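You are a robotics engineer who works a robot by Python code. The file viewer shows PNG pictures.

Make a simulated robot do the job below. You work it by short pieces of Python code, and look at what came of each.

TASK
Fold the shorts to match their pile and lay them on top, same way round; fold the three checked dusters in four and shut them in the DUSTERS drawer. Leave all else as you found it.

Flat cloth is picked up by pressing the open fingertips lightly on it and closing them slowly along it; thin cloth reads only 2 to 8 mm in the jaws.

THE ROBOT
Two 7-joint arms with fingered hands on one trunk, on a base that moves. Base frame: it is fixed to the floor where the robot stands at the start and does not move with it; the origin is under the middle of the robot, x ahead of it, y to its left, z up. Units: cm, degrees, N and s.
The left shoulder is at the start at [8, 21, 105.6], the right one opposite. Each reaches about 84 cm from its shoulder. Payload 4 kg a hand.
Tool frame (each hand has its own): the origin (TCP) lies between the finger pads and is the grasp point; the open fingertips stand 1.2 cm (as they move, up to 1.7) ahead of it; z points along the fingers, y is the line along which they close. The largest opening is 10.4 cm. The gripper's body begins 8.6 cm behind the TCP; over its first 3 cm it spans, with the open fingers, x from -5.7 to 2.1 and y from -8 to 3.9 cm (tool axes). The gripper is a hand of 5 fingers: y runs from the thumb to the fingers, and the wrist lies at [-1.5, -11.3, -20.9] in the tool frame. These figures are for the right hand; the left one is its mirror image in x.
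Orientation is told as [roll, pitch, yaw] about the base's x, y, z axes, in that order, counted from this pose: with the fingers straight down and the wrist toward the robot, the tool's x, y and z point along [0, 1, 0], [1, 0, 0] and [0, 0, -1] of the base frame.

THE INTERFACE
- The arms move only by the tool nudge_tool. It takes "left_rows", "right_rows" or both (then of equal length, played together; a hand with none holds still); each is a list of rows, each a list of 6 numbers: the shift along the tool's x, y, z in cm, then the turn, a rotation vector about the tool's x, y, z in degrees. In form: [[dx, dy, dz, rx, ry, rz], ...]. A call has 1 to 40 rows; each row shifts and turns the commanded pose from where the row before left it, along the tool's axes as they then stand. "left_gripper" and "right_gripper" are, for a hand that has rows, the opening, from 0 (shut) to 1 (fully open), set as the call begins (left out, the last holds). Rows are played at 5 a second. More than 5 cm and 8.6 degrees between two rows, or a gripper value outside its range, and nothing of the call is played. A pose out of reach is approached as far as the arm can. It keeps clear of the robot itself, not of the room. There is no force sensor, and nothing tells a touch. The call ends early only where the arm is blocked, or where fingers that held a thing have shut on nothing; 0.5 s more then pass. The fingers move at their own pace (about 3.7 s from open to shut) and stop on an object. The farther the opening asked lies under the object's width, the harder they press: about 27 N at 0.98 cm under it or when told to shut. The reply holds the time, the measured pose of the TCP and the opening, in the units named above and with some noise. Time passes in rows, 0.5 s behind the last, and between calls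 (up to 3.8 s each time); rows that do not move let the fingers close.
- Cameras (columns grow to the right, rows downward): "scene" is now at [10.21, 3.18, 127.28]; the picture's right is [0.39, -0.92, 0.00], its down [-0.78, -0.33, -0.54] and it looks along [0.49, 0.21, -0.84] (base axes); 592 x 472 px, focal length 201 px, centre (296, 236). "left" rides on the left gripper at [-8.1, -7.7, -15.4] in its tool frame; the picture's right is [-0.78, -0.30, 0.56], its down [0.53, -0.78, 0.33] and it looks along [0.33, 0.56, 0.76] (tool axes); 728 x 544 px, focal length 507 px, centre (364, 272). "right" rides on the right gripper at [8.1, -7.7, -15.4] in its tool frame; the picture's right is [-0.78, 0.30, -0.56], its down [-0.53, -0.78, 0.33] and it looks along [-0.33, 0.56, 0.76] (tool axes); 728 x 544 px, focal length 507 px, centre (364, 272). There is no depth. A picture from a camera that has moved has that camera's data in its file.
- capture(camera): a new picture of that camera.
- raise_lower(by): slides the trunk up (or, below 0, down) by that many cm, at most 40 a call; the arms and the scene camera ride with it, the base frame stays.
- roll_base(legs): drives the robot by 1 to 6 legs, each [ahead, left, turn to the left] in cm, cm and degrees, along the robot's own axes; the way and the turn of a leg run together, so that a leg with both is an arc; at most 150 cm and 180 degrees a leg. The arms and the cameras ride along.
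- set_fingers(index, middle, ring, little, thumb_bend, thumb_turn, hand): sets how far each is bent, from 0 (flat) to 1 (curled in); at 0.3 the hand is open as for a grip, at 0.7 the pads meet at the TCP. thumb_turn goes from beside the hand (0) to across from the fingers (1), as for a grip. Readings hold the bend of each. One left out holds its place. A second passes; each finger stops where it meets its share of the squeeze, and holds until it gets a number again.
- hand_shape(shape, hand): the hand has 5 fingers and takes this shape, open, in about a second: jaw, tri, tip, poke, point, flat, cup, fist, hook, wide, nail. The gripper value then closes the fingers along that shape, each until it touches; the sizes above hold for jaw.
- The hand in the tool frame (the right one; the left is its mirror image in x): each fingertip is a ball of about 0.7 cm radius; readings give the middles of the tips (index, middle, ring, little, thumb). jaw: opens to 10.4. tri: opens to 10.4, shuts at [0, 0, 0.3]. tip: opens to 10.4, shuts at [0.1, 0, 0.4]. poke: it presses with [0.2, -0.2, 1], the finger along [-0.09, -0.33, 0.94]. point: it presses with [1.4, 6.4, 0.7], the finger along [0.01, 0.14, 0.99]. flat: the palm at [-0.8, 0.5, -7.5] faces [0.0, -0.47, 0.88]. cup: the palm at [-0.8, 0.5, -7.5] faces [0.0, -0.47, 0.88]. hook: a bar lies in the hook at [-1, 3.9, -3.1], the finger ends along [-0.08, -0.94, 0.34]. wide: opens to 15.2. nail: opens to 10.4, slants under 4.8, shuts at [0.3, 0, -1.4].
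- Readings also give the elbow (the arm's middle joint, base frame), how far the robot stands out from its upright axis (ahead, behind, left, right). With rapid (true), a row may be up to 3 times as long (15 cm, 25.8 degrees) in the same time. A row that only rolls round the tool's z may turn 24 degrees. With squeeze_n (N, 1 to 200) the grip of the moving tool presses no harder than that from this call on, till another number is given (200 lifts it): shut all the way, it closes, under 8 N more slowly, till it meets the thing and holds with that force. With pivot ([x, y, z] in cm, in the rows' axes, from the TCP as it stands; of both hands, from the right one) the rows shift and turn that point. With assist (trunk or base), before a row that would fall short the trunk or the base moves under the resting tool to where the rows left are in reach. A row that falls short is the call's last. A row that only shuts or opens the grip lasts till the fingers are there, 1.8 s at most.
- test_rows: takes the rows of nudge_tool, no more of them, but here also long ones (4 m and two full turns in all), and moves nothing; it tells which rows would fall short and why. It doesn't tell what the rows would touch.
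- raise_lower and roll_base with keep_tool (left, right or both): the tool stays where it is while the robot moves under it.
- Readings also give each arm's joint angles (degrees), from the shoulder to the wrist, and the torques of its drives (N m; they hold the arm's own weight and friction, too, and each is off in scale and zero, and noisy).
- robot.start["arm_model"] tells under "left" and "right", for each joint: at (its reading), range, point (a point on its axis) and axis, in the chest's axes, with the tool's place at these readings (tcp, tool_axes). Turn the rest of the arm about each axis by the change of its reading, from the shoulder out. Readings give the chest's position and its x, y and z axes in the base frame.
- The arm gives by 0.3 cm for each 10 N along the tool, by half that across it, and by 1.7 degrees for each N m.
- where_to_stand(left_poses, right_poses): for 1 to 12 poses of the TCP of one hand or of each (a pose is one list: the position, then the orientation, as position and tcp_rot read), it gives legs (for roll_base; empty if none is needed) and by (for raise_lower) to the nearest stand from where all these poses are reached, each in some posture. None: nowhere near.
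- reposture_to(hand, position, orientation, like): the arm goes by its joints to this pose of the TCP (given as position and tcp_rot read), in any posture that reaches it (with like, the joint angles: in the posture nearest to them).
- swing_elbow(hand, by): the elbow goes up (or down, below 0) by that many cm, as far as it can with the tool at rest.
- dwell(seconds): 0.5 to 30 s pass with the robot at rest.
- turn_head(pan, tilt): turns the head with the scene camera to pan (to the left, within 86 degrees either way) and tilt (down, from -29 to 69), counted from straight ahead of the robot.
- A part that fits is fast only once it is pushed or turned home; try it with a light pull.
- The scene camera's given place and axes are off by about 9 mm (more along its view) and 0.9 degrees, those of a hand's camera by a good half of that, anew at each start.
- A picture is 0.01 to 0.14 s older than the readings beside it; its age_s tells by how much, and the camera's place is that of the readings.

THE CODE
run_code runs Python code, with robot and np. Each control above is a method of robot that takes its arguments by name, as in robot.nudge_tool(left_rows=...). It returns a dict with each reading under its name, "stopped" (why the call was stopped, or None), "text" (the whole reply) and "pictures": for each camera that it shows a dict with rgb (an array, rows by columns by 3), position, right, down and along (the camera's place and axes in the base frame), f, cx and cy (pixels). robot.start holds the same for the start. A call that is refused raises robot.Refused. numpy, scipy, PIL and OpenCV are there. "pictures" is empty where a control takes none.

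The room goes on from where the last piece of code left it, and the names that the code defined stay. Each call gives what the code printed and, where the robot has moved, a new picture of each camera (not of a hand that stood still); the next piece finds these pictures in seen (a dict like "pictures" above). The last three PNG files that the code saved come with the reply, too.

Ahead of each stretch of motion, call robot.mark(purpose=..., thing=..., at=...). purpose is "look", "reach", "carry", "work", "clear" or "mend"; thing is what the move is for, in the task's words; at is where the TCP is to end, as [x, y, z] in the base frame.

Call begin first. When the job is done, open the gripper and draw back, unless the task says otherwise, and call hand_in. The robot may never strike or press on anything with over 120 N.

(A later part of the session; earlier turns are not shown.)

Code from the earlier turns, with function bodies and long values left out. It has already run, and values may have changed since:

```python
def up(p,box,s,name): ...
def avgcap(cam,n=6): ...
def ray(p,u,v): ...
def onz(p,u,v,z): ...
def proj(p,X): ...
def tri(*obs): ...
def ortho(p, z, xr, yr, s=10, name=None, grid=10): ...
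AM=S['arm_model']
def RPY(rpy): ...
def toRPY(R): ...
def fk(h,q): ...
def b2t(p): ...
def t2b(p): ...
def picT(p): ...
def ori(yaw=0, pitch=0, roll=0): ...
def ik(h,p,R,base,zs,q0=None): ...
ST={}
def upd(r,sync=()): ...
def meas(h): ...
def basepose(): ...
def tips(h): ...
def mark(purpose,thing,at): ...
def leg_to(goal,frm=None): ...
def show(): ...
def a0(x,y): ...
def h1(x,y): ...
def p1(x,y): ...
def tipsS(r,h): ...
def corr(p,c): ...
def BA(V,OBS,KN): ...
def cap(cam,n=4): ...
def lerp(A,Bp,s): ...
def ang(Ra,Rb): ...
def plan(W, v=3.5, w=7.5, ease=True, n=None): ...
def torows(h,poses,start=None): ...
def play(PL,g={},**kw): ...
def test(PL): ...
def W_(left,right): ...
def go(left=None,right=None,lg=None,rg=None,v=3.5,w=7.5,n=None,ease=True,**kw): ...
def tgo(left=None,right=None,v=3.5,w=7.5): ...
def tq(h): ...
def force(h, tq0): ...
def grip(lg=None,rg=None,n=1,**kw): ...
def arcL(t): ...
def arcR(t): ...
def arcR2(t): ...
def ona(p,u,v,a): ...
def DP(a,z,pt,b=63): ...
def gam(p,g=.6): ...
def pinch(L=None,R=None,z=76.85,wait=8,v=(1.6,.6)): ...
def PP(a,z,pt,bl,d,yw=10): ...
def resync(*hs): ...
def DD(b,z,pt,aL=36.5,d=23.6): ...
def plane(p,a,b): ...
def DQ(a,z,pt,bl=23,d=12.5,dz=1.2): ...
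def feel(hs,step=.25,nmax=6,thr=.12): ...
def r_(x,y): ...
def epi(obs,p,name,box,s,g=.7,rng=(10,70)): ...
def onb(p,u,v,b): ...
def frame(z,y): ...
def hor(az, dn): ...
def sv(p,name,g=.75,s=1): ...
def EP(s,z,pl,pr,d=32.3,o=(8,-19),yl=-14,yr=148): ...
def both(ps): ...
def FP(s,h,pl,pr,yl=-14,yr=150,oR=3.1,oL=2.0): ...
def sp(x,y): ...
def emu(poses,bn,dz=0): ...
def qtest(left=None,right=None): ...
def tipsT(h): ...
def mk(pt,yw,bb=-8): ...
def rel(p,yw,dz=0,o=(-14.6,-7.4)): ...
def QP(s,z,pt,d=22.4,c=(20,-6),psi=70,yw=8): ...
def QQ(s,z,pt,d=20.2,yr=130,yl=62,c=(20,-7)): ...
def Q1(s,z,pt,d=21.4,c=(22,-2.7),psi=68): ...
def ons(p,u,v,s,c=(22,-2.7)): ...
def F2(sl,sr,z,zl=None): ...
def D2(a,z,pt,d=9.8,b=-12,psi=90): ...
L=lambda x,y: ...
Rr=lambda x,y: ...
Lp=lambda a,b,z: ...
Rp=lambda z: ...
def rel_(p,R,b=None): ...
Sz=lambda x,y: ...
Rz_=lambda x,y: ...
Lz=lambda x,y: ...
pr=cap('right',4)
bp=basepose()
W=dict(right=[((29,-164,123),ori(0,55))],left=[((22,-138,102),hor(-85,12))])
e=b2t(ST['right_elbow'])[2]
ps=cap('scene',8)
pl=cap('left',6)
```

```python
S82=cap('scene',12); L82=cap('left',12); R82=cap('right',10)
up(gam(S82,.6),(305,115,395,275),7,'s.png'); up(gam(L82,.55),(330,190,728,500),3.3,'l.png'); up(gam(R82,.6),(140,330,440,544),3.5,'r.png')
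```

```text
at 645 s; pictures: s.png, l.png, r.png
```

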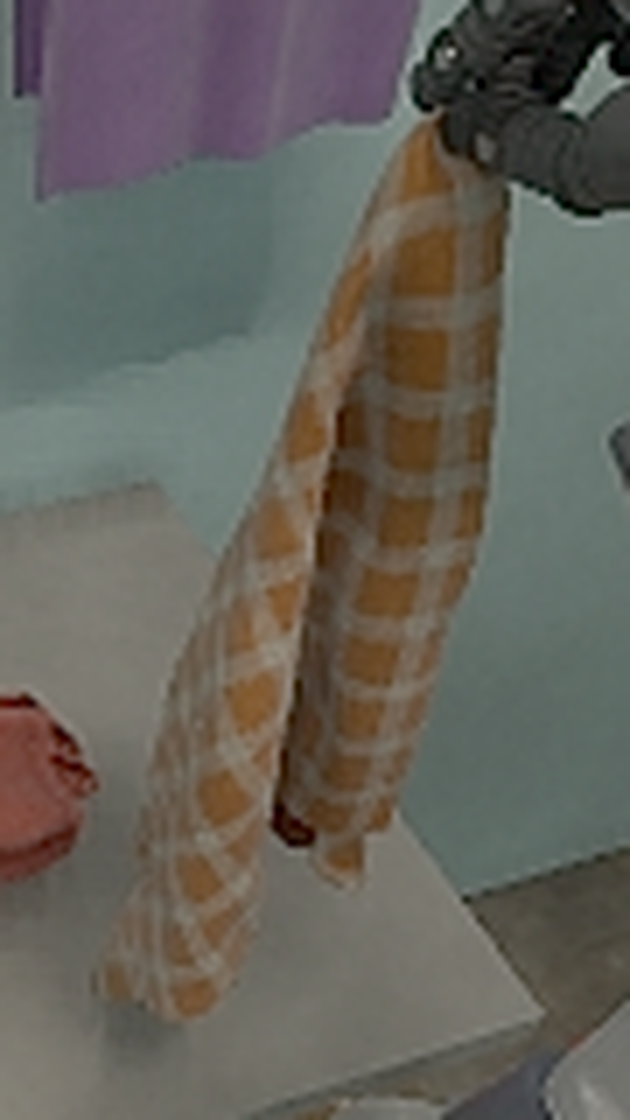

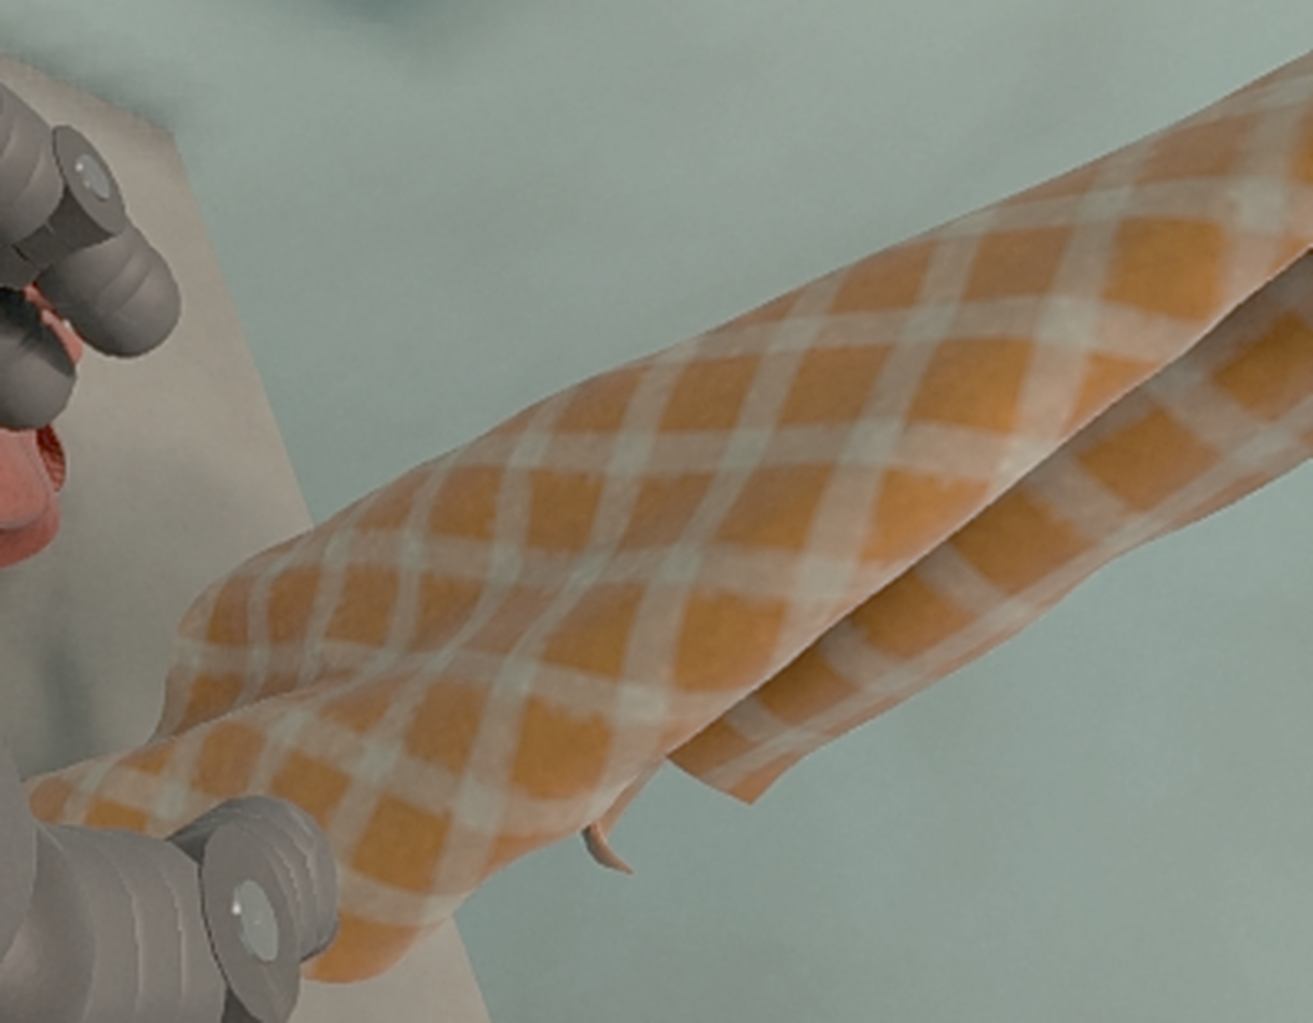

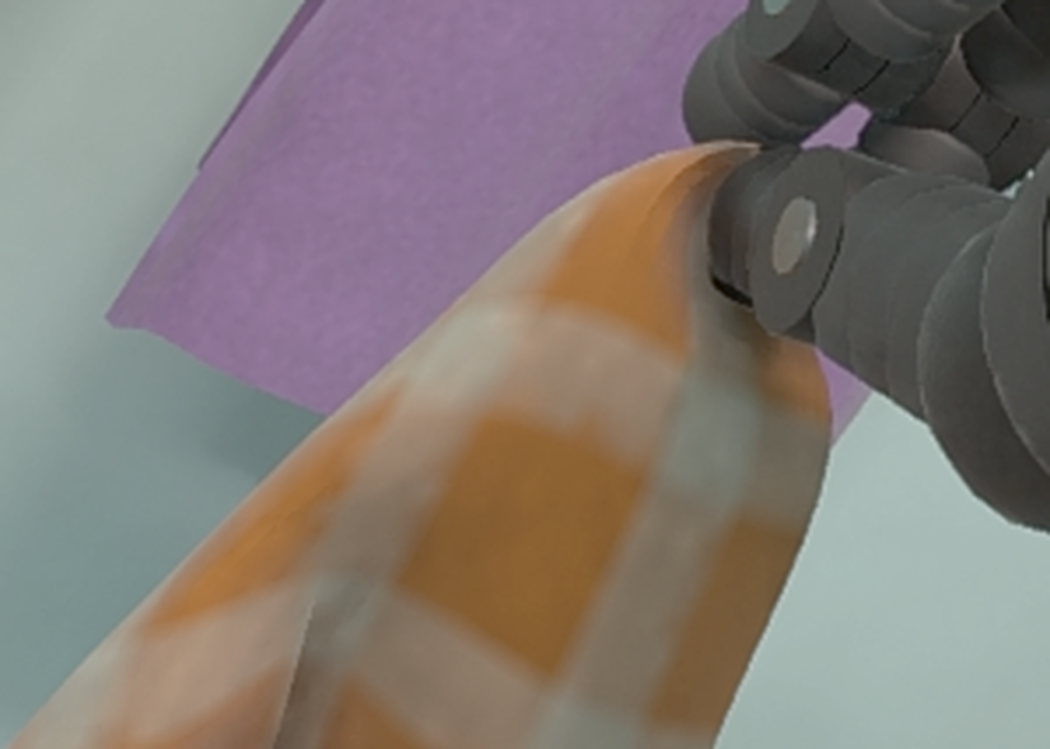

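```python
Sz=lambda x,y:(S82,305+x/7,115+y/7); Lz=lambda x,y:(L82,330+x/3.3,190+y/3.3)
top=meas('right')[0]
for nm,l,s in [('K1',(752,803),(388,830)),('K1b',(752,803),(362,885)),('K2',(632,872),(362,885)),('K2b',(632,872),(388,830)),('bot',(30,795),(100,990)),('lobe',(340,982),(200,1015))]:
    P,e=tri(Lz(*l),Sz(*s)); print(nm,P,e,np.linalg.norm(P-top))
```

```text
K1 [  24.42 -166.94   94.91] [0.08, 0.08] 28.494546837249754
K1b [  22.88 -164.21   95.67] [0.97, 0.97] 27.910163596765013
K2 [  24.27 -166.58   91.31] [0.01, 0.01] 32.033634838914196
K2b [  25.87 -169.37   90.47] [1.05, 1.05] 32.99171499522317
bot [  30.89 -158.03   78.83] [0.51, 0.51] 44.57077591778822
lobe [  22.92 -158.66   87.26] [0.05, 0.05] 36.602689724236
at 645 s; pictures: none, as the robot has not moved
```

```python
bw=np.array([-15,-51,60.])
def iks(h,p,R,b,zs,seeds):
    out=[]
    for q0 in seeds:
        q,e,pts=ik(h,p,R,b,zs,q0); rg=np.array(AM[h]['range']); m=np.minimum(q-rg[:,0],rg[:,1]-q).min()
        out.append((round(e,1),np.round(q).tolist(),round(m),np.round(pts[3]).tolist()))
    return out
sR=[ST['right_joint angles'],[30,60,-40,100,60,-60,-60],[0,70,-80,90,100,-60,-90]]
for zs in(127,):
  for yw,pt,rl in[(150,40,0),(170,30,0),(180,20,0),(190,10,0),(180,20,-30),(190,10,-30)]:
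    print(zs,yw,pt,rl); 
    for o in iks('right',(12,-11,124),ori(yw,pt,rl),bw,zs,sR): print('    ',o)
sL=[ST['left_joint angles'],[20,30,20,100,0,-40,60],[60,40,-60,100,60,-40,60]]
for az,dn in[(-60,20),(-80,25),(-50,30)]:
    print(az,dn)
    for o in iks('left',(15,-6,92),hor(az,dn),bw,127,sL): print('    ',o)
```

```text
127 150 40 0
     (np.float64(0.0), [-4.0, 57.0, 15.0, 83.0, 76.0, -112.0, -43.0], 3, [17.0, -33.0, 109.0])
     (np.float64(0.0), [25.0, 61.0, -29.0, 83.0, 105.0, -87.0, -44.0], 28, [29.0, -41.0, 111.0])
     (np.float64(0.0), [40.0, 73.0, -57.0, 83.0, 128.0, -70.0, -52.0], 36, [34.0, -46.0, 117.0])
127 170 30 0
     (np.float64(0.0), [10.0, 71.0, -17.0, 61.0, 99.0, -112.0, -54.0], 3, [25.0, -34.0, 116.0])
     (np.float64(0.0), [15.0, 74.0, -28.0, 61.0, 108.0, -107.0, -56.0], 8, [28.0, -35.0, 117.0])
     (np.float64(0.0), [27.0, 84.0, -57.0, 61.0, 133.0, -93.0, -64.0], 22, [33.0, -40.0, 123.0])
127 180 20 0
     (np.float64(0.0), [13.0, 84.0, -40.0, 52.0, 113.0, -112.0, -64.0], 3, [29.0, -34.0, 122.0])
     (np.float64(0.0), [13.0, 84.0, -40.0, 52.0, 113.0, -112.0, -64.0], 3, [29.0, -34.0, 122.0])
     (np.float64(0.0), [19.0, 92.0, -60.0, 52.0, 131.0, -104.0, -70.0], 11, [31.0, -37.0, 127.0])
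127 190 10 0
     (np.float64(0.0), [13.0, 98.0, -64.0, 45.0, 128.0, -112.0, -77.0], 3, [29.0, -34.0, 130.0])
     (np.float64(0.0), [13.0, 98.0, -64.0, 45.0, 128.0, -112.0, -78.0], 3, [29.0, -34.0, 130.0])
     (np.float64(0.0), [13.0, 98.0, -64.0, 45.0, 128.0, -112.0, -78.0], 3, [29.0, -34.0, 130.0])
127 180 20 -30
     (np.float64(0.0), [6.0, 64.0, -5.0, 83.0, 83.0, -112.0, -69.0], 3, [22.0, -34.0, 112.0])
     (np.float64(0.0), [23.0, 69.0, -31.0, 83.0, 102.0, -95.0, -69.0], 20, [30.0, -39.0, 115.0])
     (np.float64(0.0), [36.0, 80.0, -54.0, 83.0, 121.0, -79.0, -76.0], 36, [35.0, -44.0, 121.0])
127 190 10 -30
     (np.float64(0.0), [11.0, 71.0, -19.0, 76.0, 91.0, -112.0, -77.0], 3, [26.0, -34.0, 116.0])
     (np.float64(0.0), [19.0, 75.0, -33.0, 76.0, 102.0, -103.0, -78.0], 12, [30.0, -37.0, 118.0])
     (np.float64(0.0), [31.0, 86.0, -55.0, 76.0, 122.0, -88.0, -84.0], 27, [34.0, -42.0, 124.0])
-60 20
     (np.float64(0.0), [22.0, 59.0, -101.0, 41.0, -12.0, 53.0, 142.0], 30, [-28.0, -8.0, 112.0])
     (np.float64(0.0), [-12.0, 39.0, 26.0, 41.0, 59.0, -83.0, -24.0], 32, [-17.0, -21.0, 103.0])
     (np.float64(0.0), [14.0, 41.0, -40.0, 41.0, 105.0, -67.0, -21.0], 39, [-25.0, -16.0, 103.0])
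-80 25
     (np.float64(0.5), [-1.0, 64.0, -107.0, 5.0, -5.0, 83.0, 137.0], 3, [-17.0, -9.0, 114.0])
     (np.float64(0.5), [-5.0, 61.0, 41.0, 5.0, 29.0, -88.0, -42.0], 3, [-13.0, -14.0, 111.0])
     (np.float64(0.5), [-2.0, 61.0, -28.0, 5.0, 97.0, -86.0, -41.0], 3, [-17.0, -12.0, 111.0])
-50 30
     (np.float64(0.0), [32.0, 61.0, -105.0, 62.0, -24.0, 28.0, 152.0], 20, [-32.0, -7.0, 113.0])
     (np.float64(0.0), [-10.0, 27.0, 10.0, 62.0, 61.0, -70.0, -11.0], 45, [-21.0, -25.0, 100.0])
     (np.float64(0.0), [26.0, 36.0, -55.0, 62.0, 92.0, -50.0, -5.0], 60, [-30.0, -17.0, 102.0])
at 645 s; pictures: none, as the robot has not moved
```

```python
mark('carry','orange checked duster',(22,-13,133))
r=robot.raise_lower(by=10); upd(r); print(r['stopped'])
g1=(-25,-93,20); g2=(-15,-51,60)
r=robot.roll_base(legs=[leg_to(g1),leg_to(g2,g1)]); upd(r); print(r['stopped']); resync(); show()
ps=cap('scene',6); sv(ps,'s.png',.75,2)
```

```text
None
None
t 652.8 base [-14.92 -51.08  59.9 ] chest z 127.28
left [ -4.14 -16.21 111.98] z [ 0.97 -0.08 -0.21] y [0.09 1.   0.  ] w 5.1 err [0. 0. 0.] q [ 107.   60. -144.  143.  -39.  -26.  155.] elb [-55.75 -28.86 113.7 ]
right [ 22.64 -13.77 132.92] z [ 0.14  0.81 -0.57] y [0.1  0.56 0.82] w 0.0 err [0. 0. 0.] q [-10.  50.  18. 127.  22. -88. -14.] elb [ 13.61 -34.26 106.4 ]
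at 655 s; pictures: scene, right, left, s.png
```

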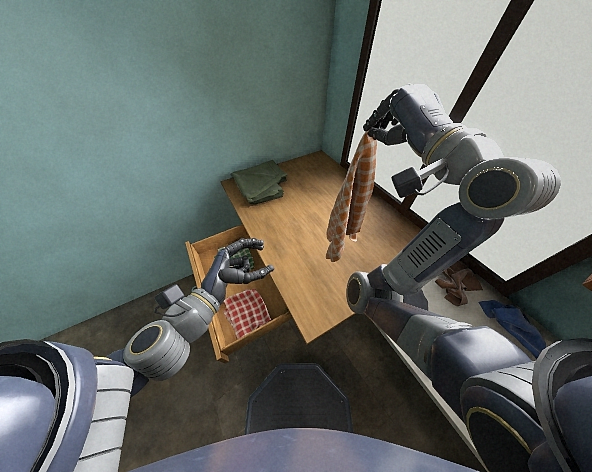

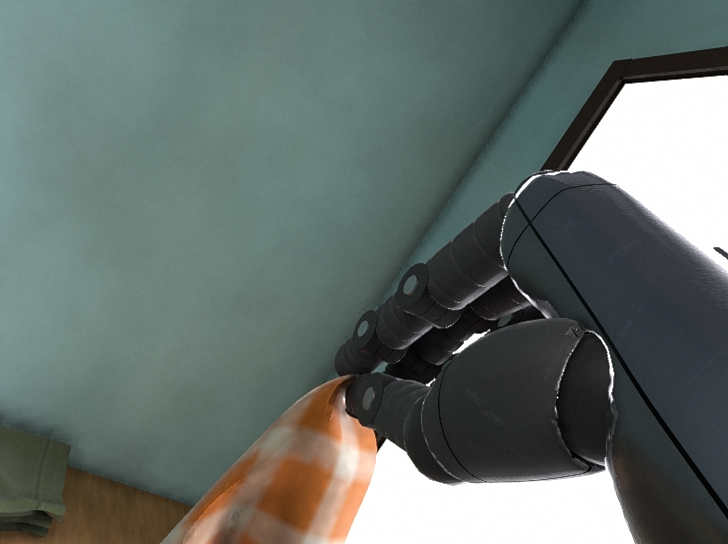

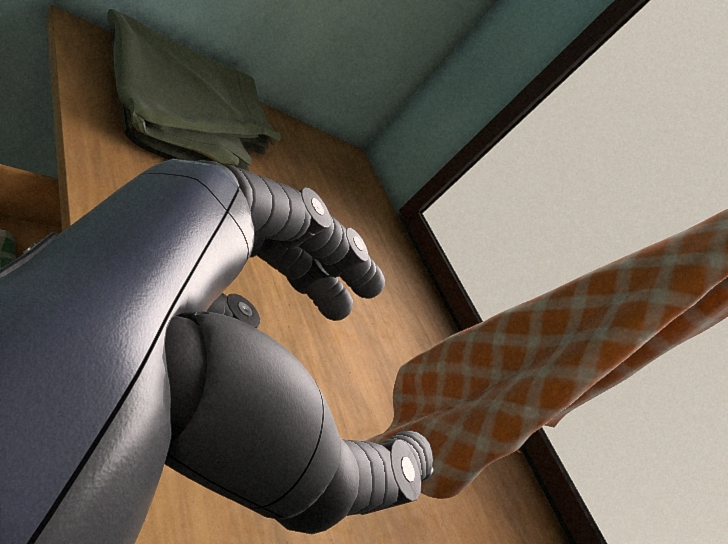

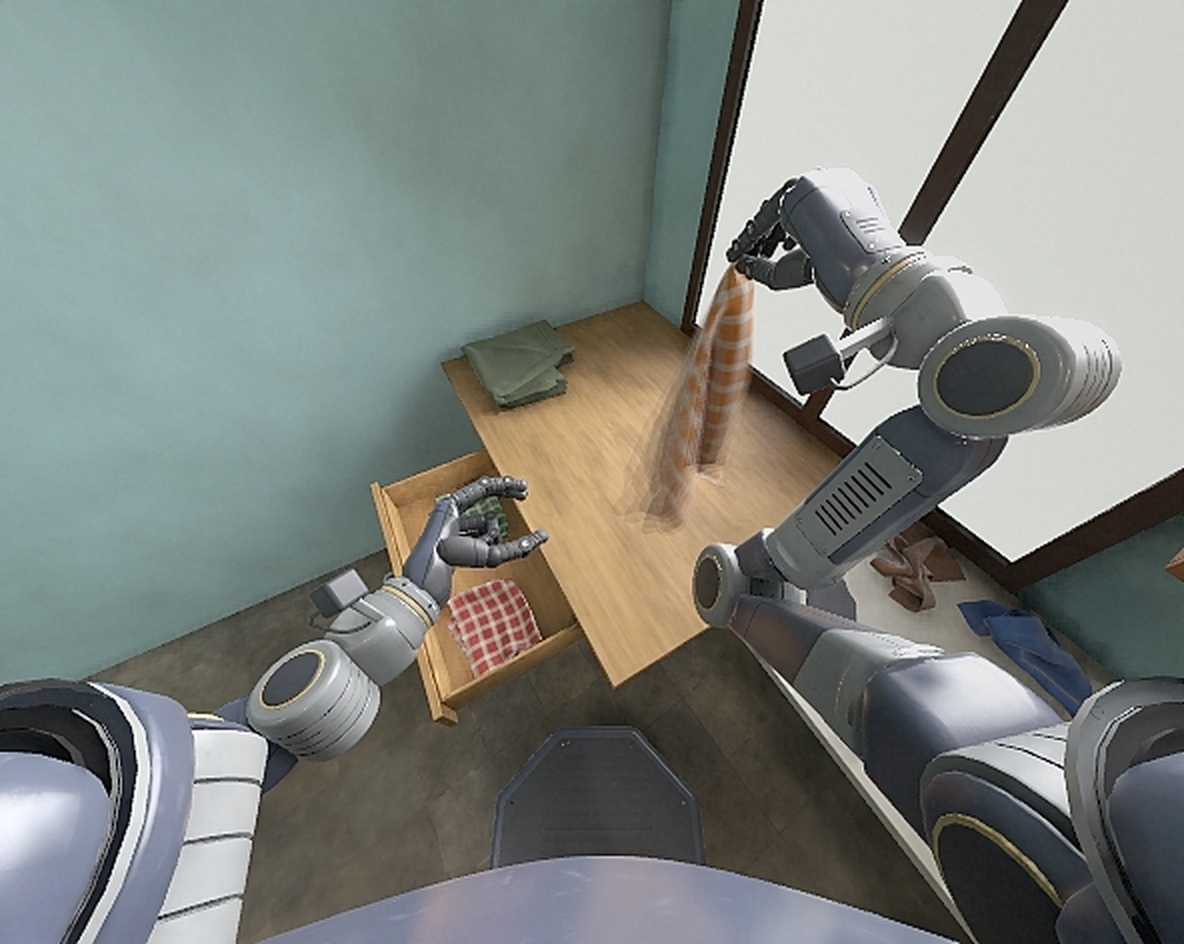

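```python
W=dict(right=[((16,-14,128),ori(125,42)),((9,-14,125.5),ori(172,30))],left=[((-2,-3,104),hor(-35,17)),((3,4,96),hor(-62,20))])
print(qtest(**W))
mark('reach','orange checked duster',(3,4,96))
go(**W,v=2.2,w=5.5,lg=.45); show()
```

```text
every row is in reach
t 664.1 base [-14.92 -51.08  59.9 ] chest z 127.29
left [ 3.07  3.95 95.95] z [ 0.44 -0.83 -0.34] y [0.88 0.47 0.  ] w 4.62 err [ 0.07 -0.05 -0.05] q [  30.   66. -105.   26.   -9.   78.  142.] elb [-31.14  -6.07 115.8 ]
right [  9.09 -13.96 125.52] z [-0.49  0.07 -0.87] y [-0.86  0.12  0.5 ] w 0.0 err [0.09 0.04 0.02] q [  17.   72.  -30.   72.  112. -104.  -49.] elb [ 28.21 -36.53 116.5 ]
at 664 s; pictures: scene, right, left
```

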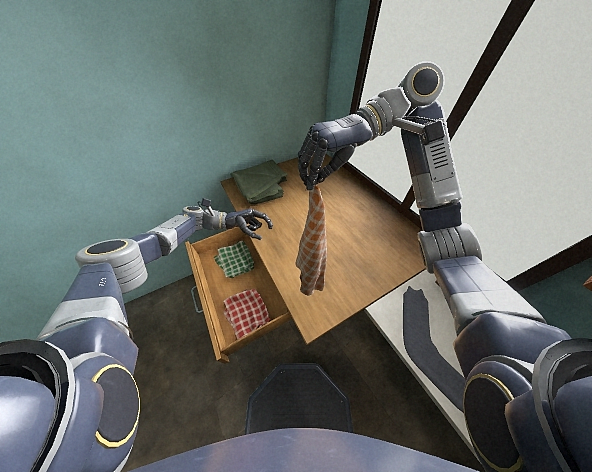

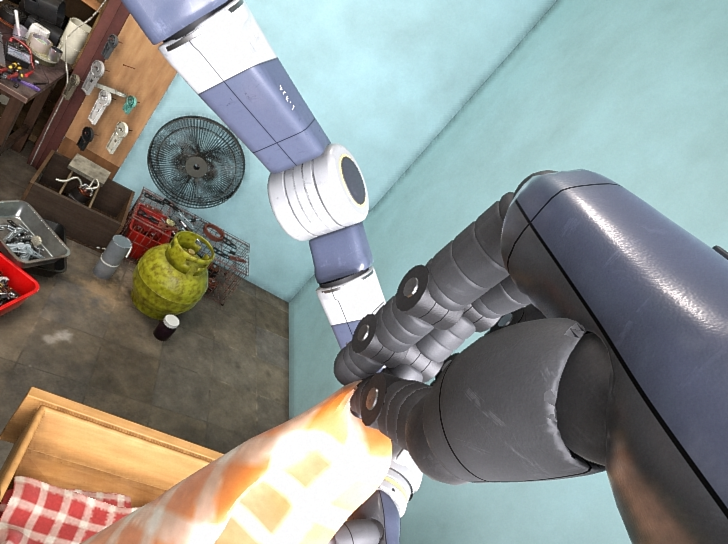

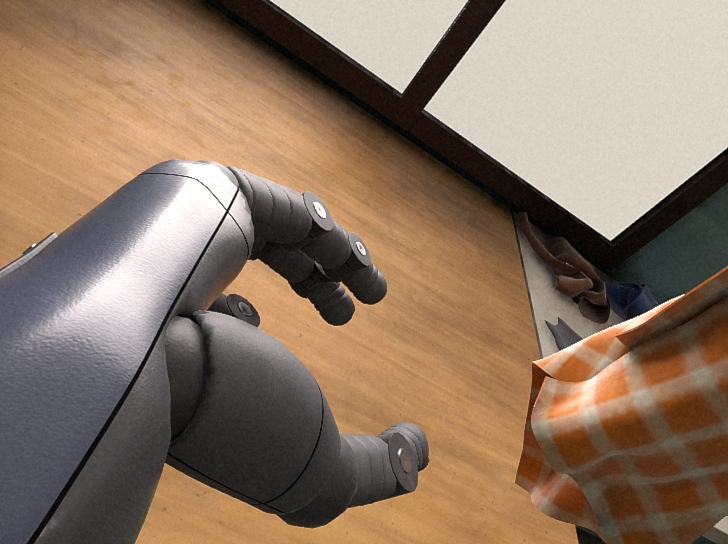

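```python
S83=cap('scene',8); L83=cap('left',8); R83=cap('right',6)
uv=proj(S83,np.array([9,-14,100.])); print(uv)
up(gam(S83,.7),(240,90,400,310),5,'s.png'); sv(L83,'l.png',.6,1.5); sv(R83,'r.png',.6)
```

```text
[305.91 253.74]
at 668 s; pictures: s.png, l.png, r.png
```

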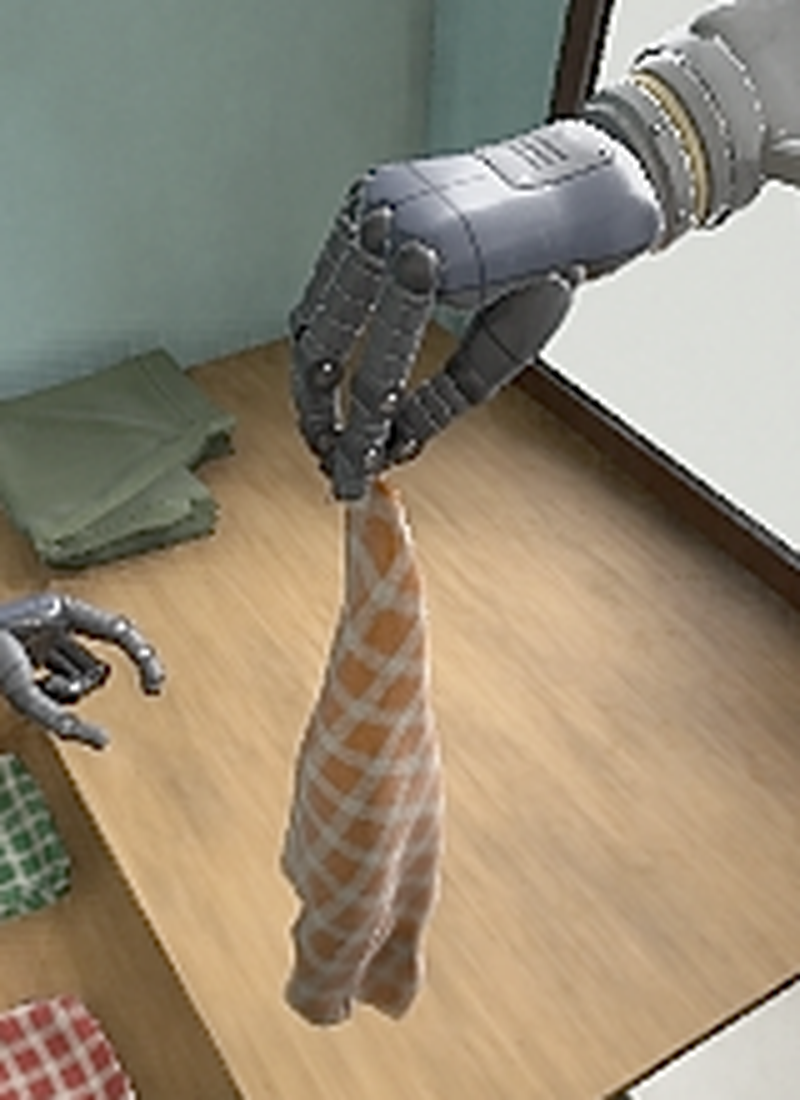

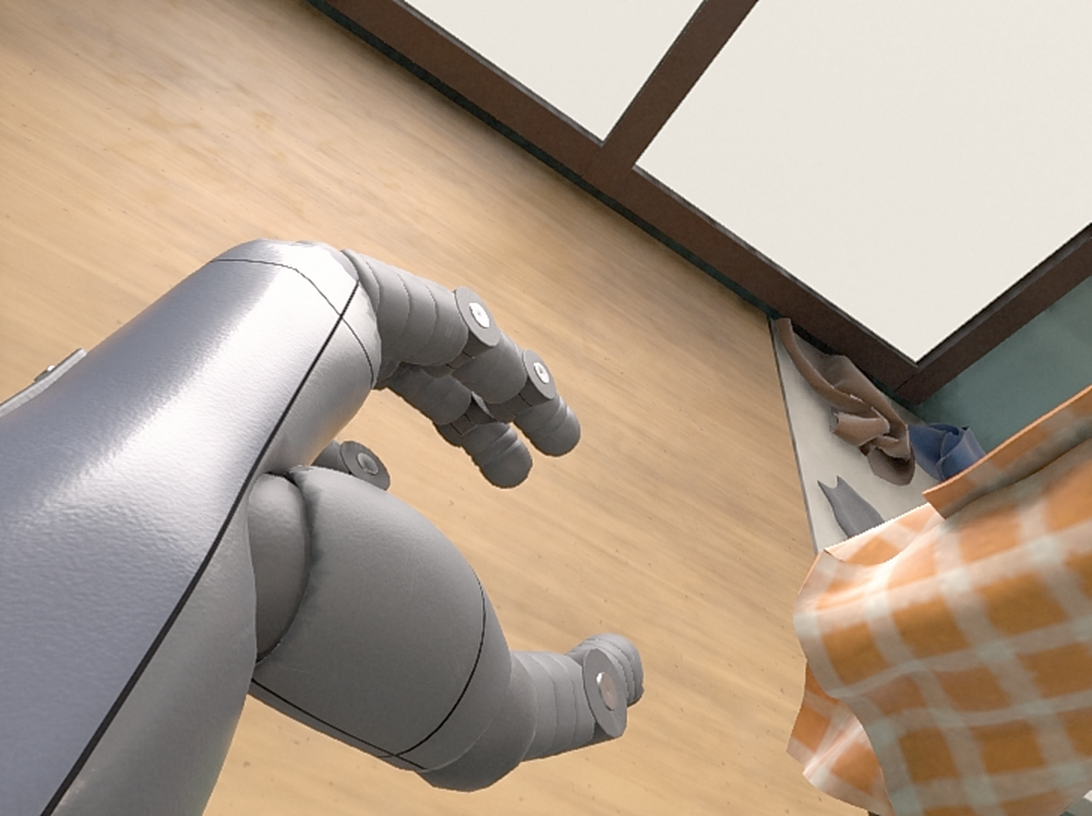

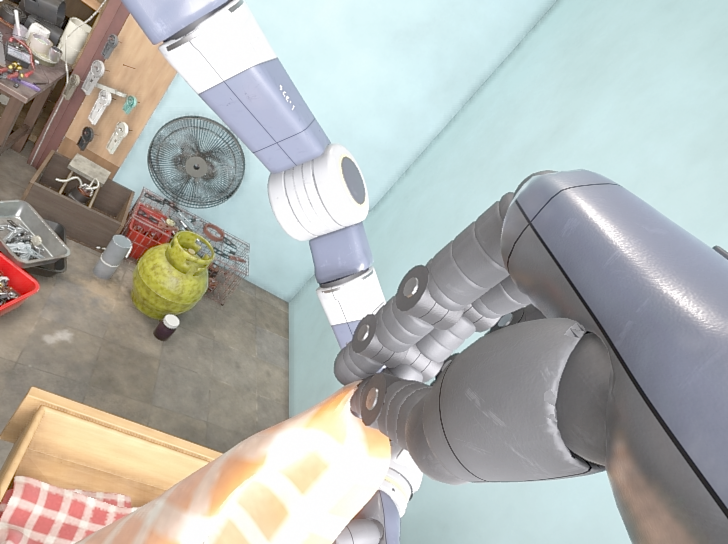

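```python
L83=cap('left',8); S83=cap('scene',8)
up(gam(L83,.8),(500,270,728,480),5.5,'l.png')
top=meas('right')[0]
print(proj(L83,np.array([[13.9,-12,97.5],[14,-12.3,93.9]])))
def alongray(p,u,v,ds):
    o,d=ray(p,u,v)
    for s in ds: P=o+s*d; print(s,P,round(np.linalg.norm(P-top),1),np.round(proj(S83,P),1))
print('K1'); alongray(L83,616,329,range(28,44,2)); print('K2'); alongray(L83,549,368,range(28,44,2))
```

```text
[[620.36 322.55]
 [576.83 354.51]]
K1
28 [ 9.42 -7.8  99.22] 27.0 [296.7 240.5]
30 [10.76 -9.13 98.55] 27.4 [302.4 242.9]
32 [ 12.1  -10.45  97.88] 28.0 [308.1 245.3]
34 [ 13.44 -11.78  97.21] 28.7 [313.8 247.7]
36 [ 14.78 -13.11  96.55] 29.5 [319.4 250.1]
38 [ 16.12 -14.43  95.88] 30.5 [324.9 252.4]
40 [ 17.46 -15.76  95.21] 31.5 [330.4 254.8]
42 [ 18.8  -17.09  94.54] 32.6 [335.9 257.1]
K2
28 [ 8.52 -6.6  95.79] 30.6 [292.7 245.3]
30 [ 9.8  -7.84 94.87] 31.3 [297.9 247.9]
32 [11.07 -9.08 93.96] 32.0 [303.  250.5]
34 [ 12.35 -10.32  93.05] 32.8 [308.  253.1]
36 [ 13.62 -11.56  92.13] 33.8 [313.  255.6]
38 [ 14.9  -12.8   91.22] 34.8 [317.9 258.1]
40 [ 16.17 -14.05  90.31] 35.9 [322.8 260.5]
42 [ 17.45 -15.29  89.39] 37.1 [327.6 262.9]
at 668 s; pictures: l.png
```

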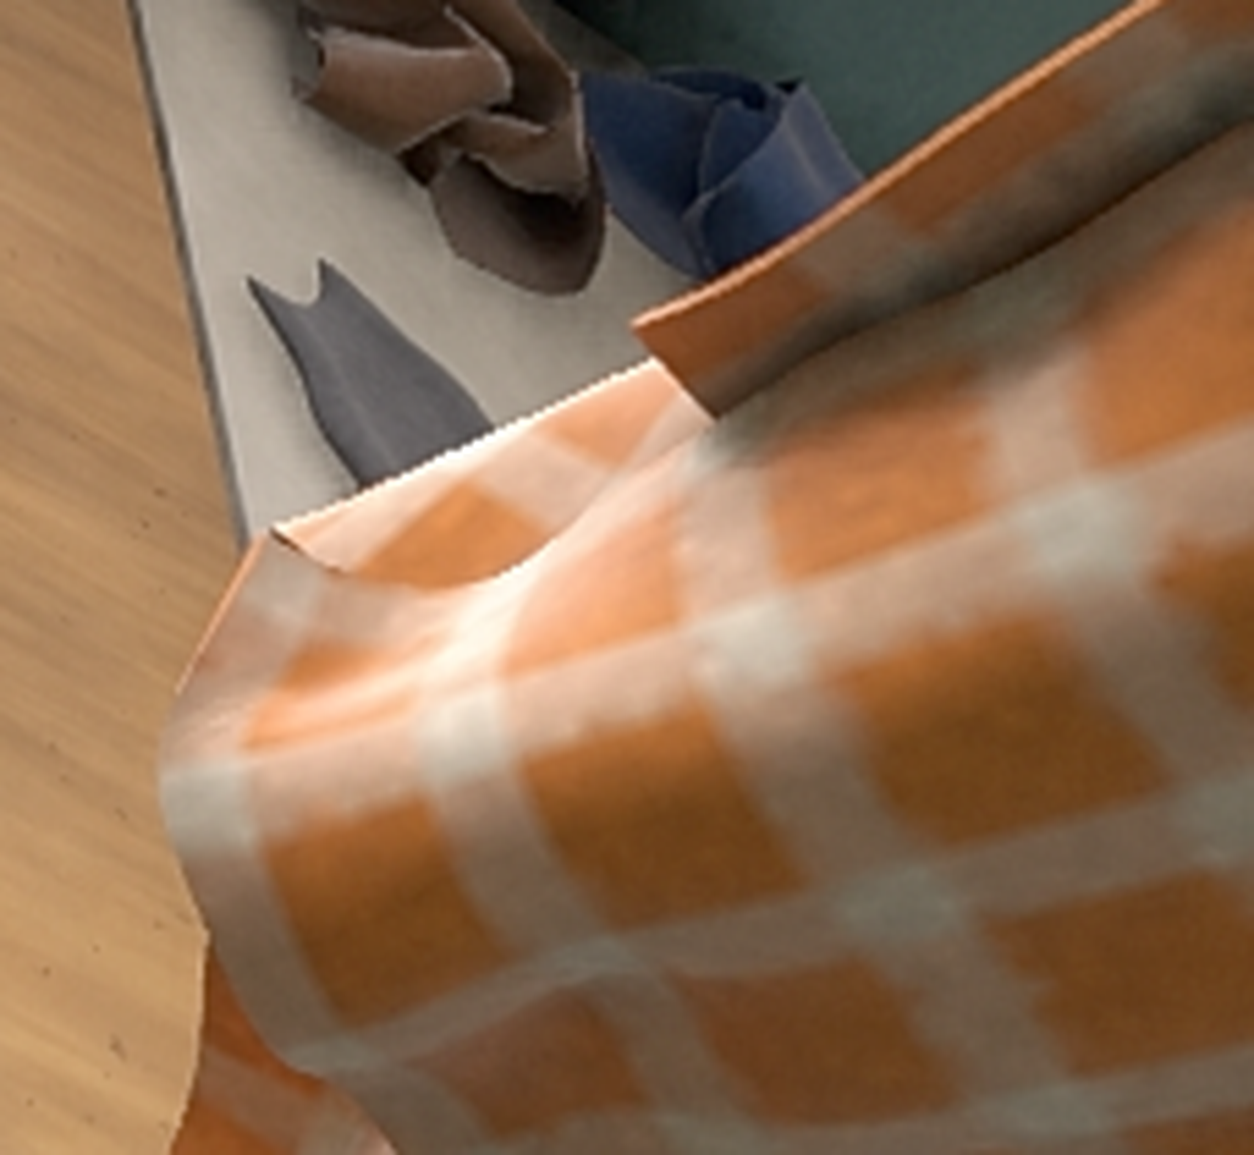

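```python
bw=basepose()
sR=[ST['right_joint angles'],[30,80,-55,70,125,-85,-80]]
for p in[(6,-17,124),(3,-17,124)]:
  for yw,pt,rl in[(190,25,0),(200,20,0),(200,25,-15),(215,15,-15)]:
    print(p,yw,pt,rl,iks('right',p,ori(yw,pt,rl),bw,127.3,sR))
sL=[ST['left_joint angles'],[14,41,-40,41,105,-67,-21]]
for p in[(8,-12,91),(5,-12,91)]:
  for az,dn in[(-75,25),(-85,25),(-95,30),(-85,40)]:
    print(p,az,dn,iks('left',p,hor(az,dn),bw,127.3,sL))
```

```text
(6, -17, 124) 190 25 0 [(np.float64(0.0), [12.0, 75.0, -37.0, 69.0, 119.0, -112.0, -56.0], 3, [27.0, -34.0, 118.0]), (np.float64(0.0), [22.0, 86.0, -59.0, 69.0, 137.0, -101.0, -65.0], 14, [32.0, -38.0, 124.0])]
(6, -17, 124) 200 20 0 [(np.float64(0.0), [14.0, 87.0, -54.0, 62.0, 132.0, -112.0, -69.0], 3, [29.0, -34.0, 124.0]), (np.float64(0.0), [15.0, 89.0, -60.0, 62.0, 136.0, -110.0, -71.0], 5, [30.0, -35.0, 126.0])]
(6, -17, 124) 200 25 -15 [(np.float64(0.0), [12.0, 71.0, -31.0, 74.0, 116.0, -112.0, -66.0], 3, [27.0, -35.0, 116.0]), (np.float64(0.0), [24.0, 83.0, -56.0, 74.0, 135.0, -99.0, -76.0], 16, [32.0, -39.0, 122.0])]
(6, -17, 124) 215 15 -15 [(np.float64(0.0), [15.0, 88.0, -54.0, 66.0, 131.0, -112.0, -85.0], 3, [30.0, -35.0, 125.0]), (np.float64(0.0), [16.0, 89.0, -57.0, 66.0, 133.0, -111.0, -86.0], 4, [30.0, -35.0, 126.0])]
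(3, -17, 124) 190 25 0 [(np.float64(0.0), [8.0, 73.0, -34.0, 72.0, 116.0, -110.0, -53.0], 5, [26.0, -33.0, 117.0]), (np.float64(0.0), [20.0, 85.0, -59.0, 72.0, 137.0, -97.0, -63.0], 18, [31.0, -37.0, 124.0])]
(3, -17, 124) 200 20 0 [(np.float64(0.0), [8.0, 83.0, -47.0, 65.0, 125.0, -112.0, -63.0], 3, [27.0, -33.0, 122.0]), (np.float64(0.0), [13.0, 89.0, -60.0, 65.0, 136.0, -106.0, -68.0], 9, [29.0, -34.0, 126.0])]
(3, -17, 124) 200 25 -15 [(np.float64(0.0), [10.0, 70.0, -32.0, 77.0, 115.0, -109.0, -64.0], 6, [26.0, -34.0, 116.0]), (np.float64(0.0), [22.0, 82.0, -56.0, 77.0, 135.0, -95.0, -73.0], 20, [32.0, -38.0, 122.0])]
(3, -17, 124) 215 15 -15 [(np.float64(0.0), [10.0, 84.0, -48.0, 68.0, 125.0, -112.0, -79.0], 3, [28.0, -33.0, 123.0]), (np.float64(0.0), [14.0, 89.0, -58.0, 68.0, 133.0, -107.0, -83.0], 8, [29.0, -35.0, 126.0])]
(8, -12, 91) -75 25 [(np.float64(0.0), [31.0, 63.0, -112.0, 53.0, -16.0, 59.0, 138.0], 34, [-31.0, -7.0, 114.0]), (np.float64(0.0), [24.0, 35.0, -47.0, 53.0, 97.0, -80.0, -23.0], 35, [-29.0, -17.0, 102.0])]
(8, -12, 91) -85 25 [(np.float64(0.0), [21.0, 63.0, -110.0, 39.0, -16.0, 72.0, 135.0], 37, [-27.0, -7.0, 115.0]), (np.float64(0.0), [16.0, 43.0, -47.0, 39.0, 102.0, -87.0, -31.0], 28, [-26.0, -14.0, 105.0])]
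(8, -12, 91) -95 30 [(np.float64(0.0), [13.0, 66.0, -110.0, 31.0, -18.0, 81.0, 131.0], 29, [-23.0, -7.0, 116.0]), (np.float64(0.0), [10.0, 50.0, -48.0, 31.0, 101.0, -92.0, -38.0], 23, [-23.0, -12.0, 107.0])]
(8, -12, 91) -85 40 [(np.float64(0.0), [27.0, 71.0, -114.0, 57.0, -23.0, 55.0, 136.0], 33, [-29.0, -5.0, 118.0]), (np.float64(0.0), [23.0, 41.0, -52.0, 57.0, 91.0, -80.0, -26.0], 35, [-28.0, -15.0, 104.0])]
(5, -12, 91) -75 25 [(np.float64(0.0), [37.0, 63.0, -114.0, 57.0, -17.0, 59.0, 137.0], 33, [-34.0, -7.0, 115.0]), (np.float64(0.0), [30.0, 33.0, -47.0, 57.0, 95.0, -84.0, -23.0], 31, [-30.0, -19.0, 101.0])]
(5, -12, 91) -85 25 [(np.float64(0.0), [27.0, 64.0, -112.0, 45.0, -17.0, 72.0, 135.0], 35, [-30.0, -7.0, 115.0]), (np.float64(0.0), [22.0, 40.0, -48.0, 45.0, 100.0, -90.0, -30.0], 25, [-28.0, -15.0, 104.0])]
(5, -12, 91) -95 30 [(np.float64(0.0), [20.0, 66.0, -112.0, 38.0, -20.0, 79.0, 131.0], 35, [-26.0, -6.0, 116.0]), (np.float64(0.0), [16.0, 47.0, -50.0, 38.0, 99.0, -94.0, -37.0], 21, [-26.0, -13.0, 106.0])]
(5, -12, 91) -85 40 [(np.float64(0.0), [33.0, 71.0, -115.0, 61.0, -24.0, 55.0, 135.0], 32, [-32.0, -5.0, 118.0]), (np.float64(0.0), [28.0, 38.0, -53.0, 61.0, 89.0, -84.0, -26.0], 31, [-30.0, -16.0, 103.0])]
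at 668 s; pictures: none, as the robot has not moved
```

```python
W=dict(right=[((5,-17,124.5),ori(195,23))],left=[((6,-3.5,94),hor(-82,26))])
print(qtest(**W))
mark('reach','orange checked duster',(6,-3.5,94))
go(**W,v=1.2,w=3.5,lg=.55); show()
```

```text
every row is in reach
t 670.6 base [-14.92 -51.08  59.9 ] chest z 127.29
left [ 6.01 -3.57 93.96] z [ 0.12 -0.89 -0.44] y [0.99 0.14 0.  ] w 5.45 err [ 0.01 -0.07 -0.04] q [  18.   67. -108.   22.  -13.   85.  135.] elb [-25.36  -6.22 116.2 ]
right [  5.05 -17.   124.45] z [-0.38 -0.1  -0.92] y [-0.89 -0.23  0.39] w 0.0 err [ 0.05 -0.   -0.05] q [  14.   82.  -46.   67.  127. -110.  -61.] elb [ 28.44 -34.68 121.6 ]
at 671 s; pictures: scene, right, left
```

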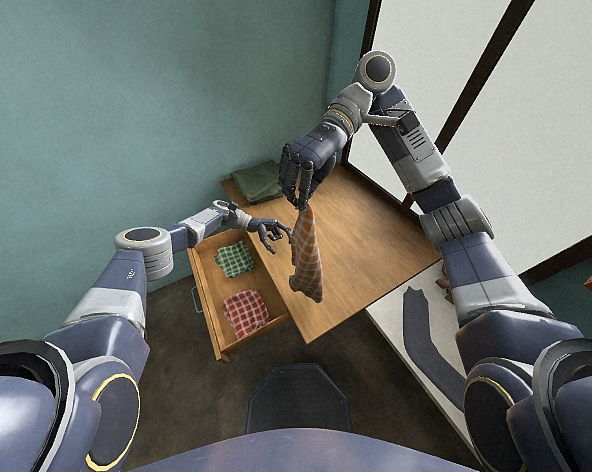

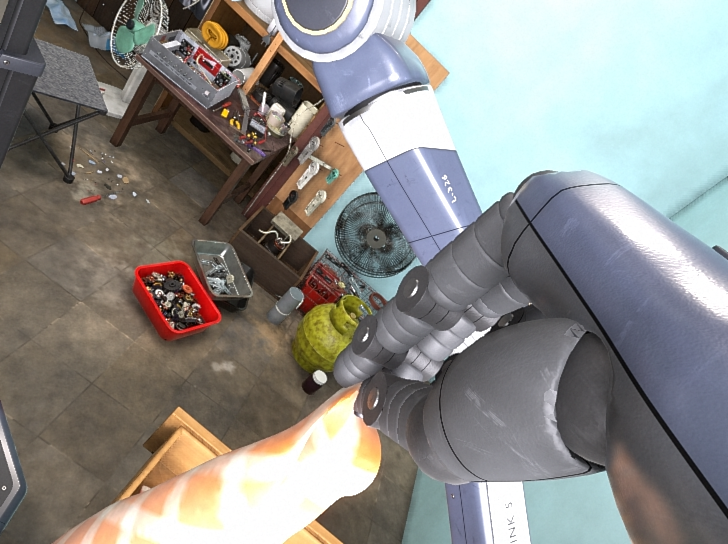

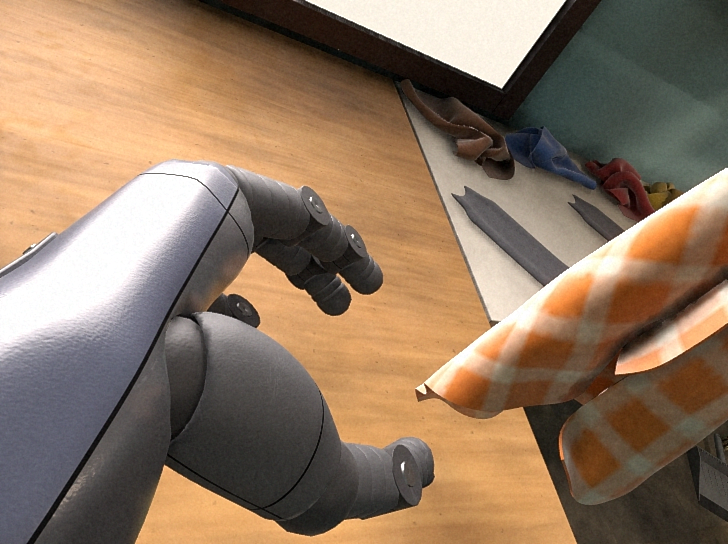

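```python
S84=cap('scene',8); L84=cap('left',6); R84=cap('right',4)
up(gam(S84,.7),(250,190,350,320),8,'s.png'); sv(L84,'l.png',.7,1.5)
```

```text
at 676 s; pictures: s.png, l.png
```

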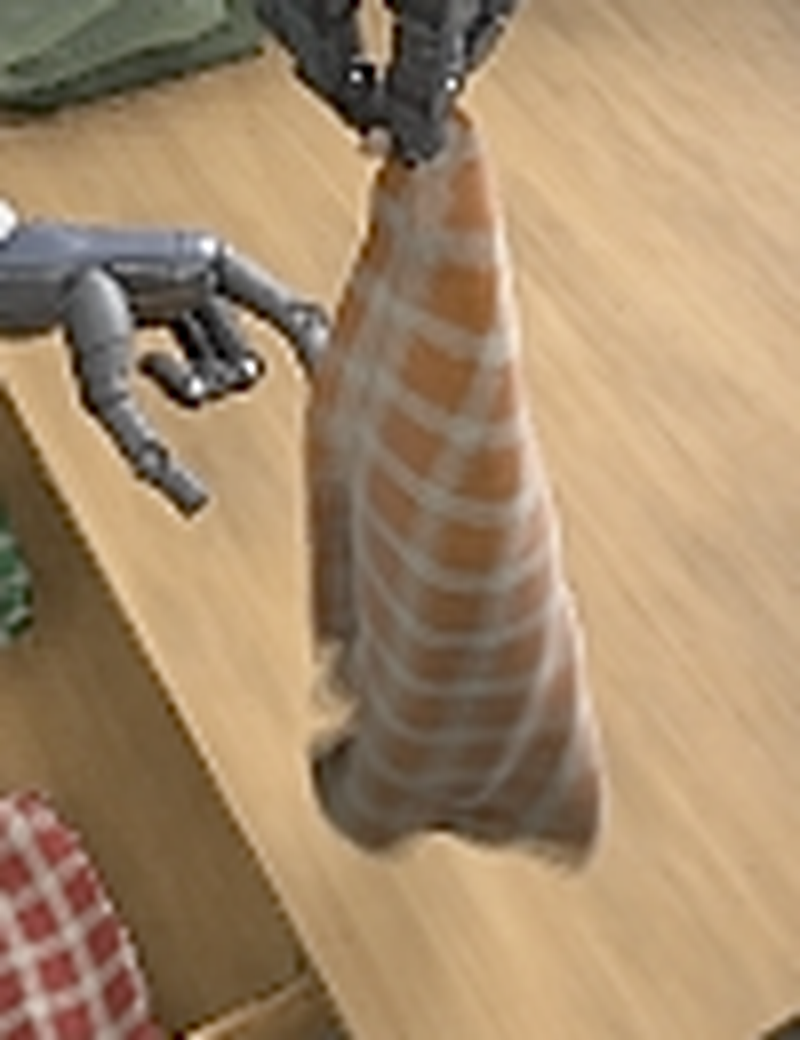

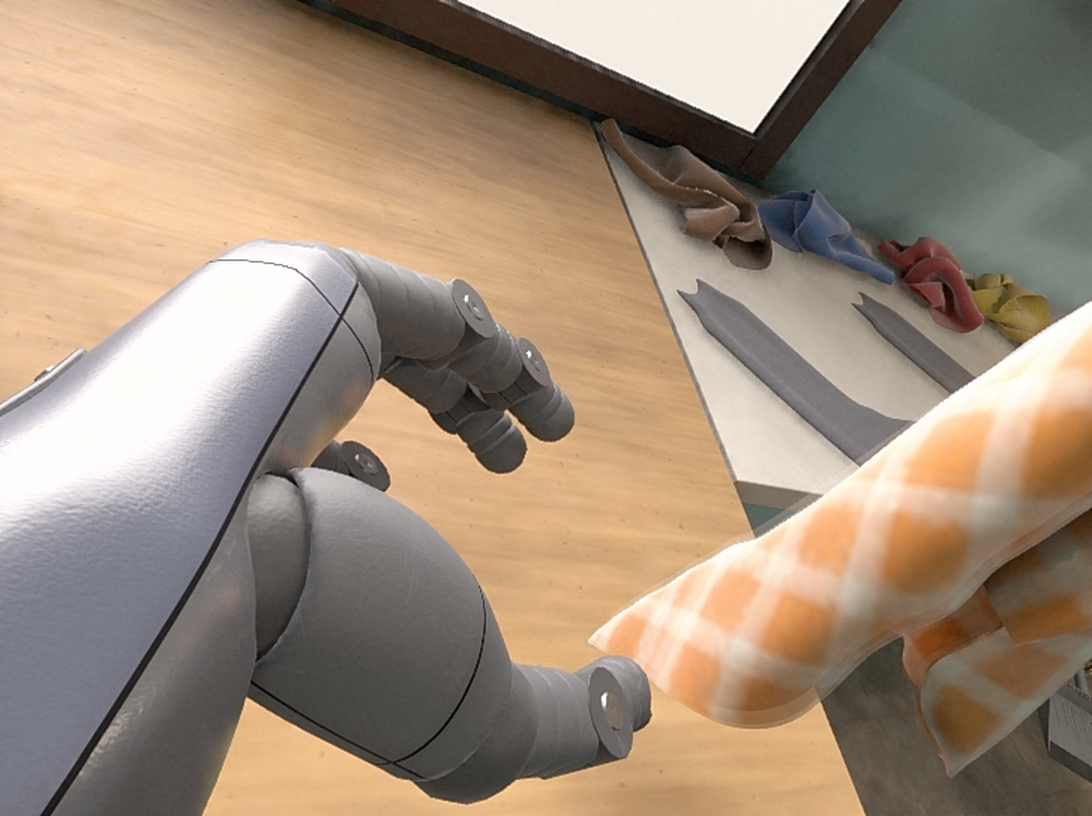

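```python
S84=cap('scene',8); L84=cap('left',6); R84=cap('right',4)
up(gam(S84,.8),(250,190,350,320),8,'s.png'); sv(L84,'l.png',.9,1.5); up(gam(R84,1.3),(200,320,480,544),4,'r.png')
```

```text
at 676 s; pictures: s.png, l.png, r.png
```

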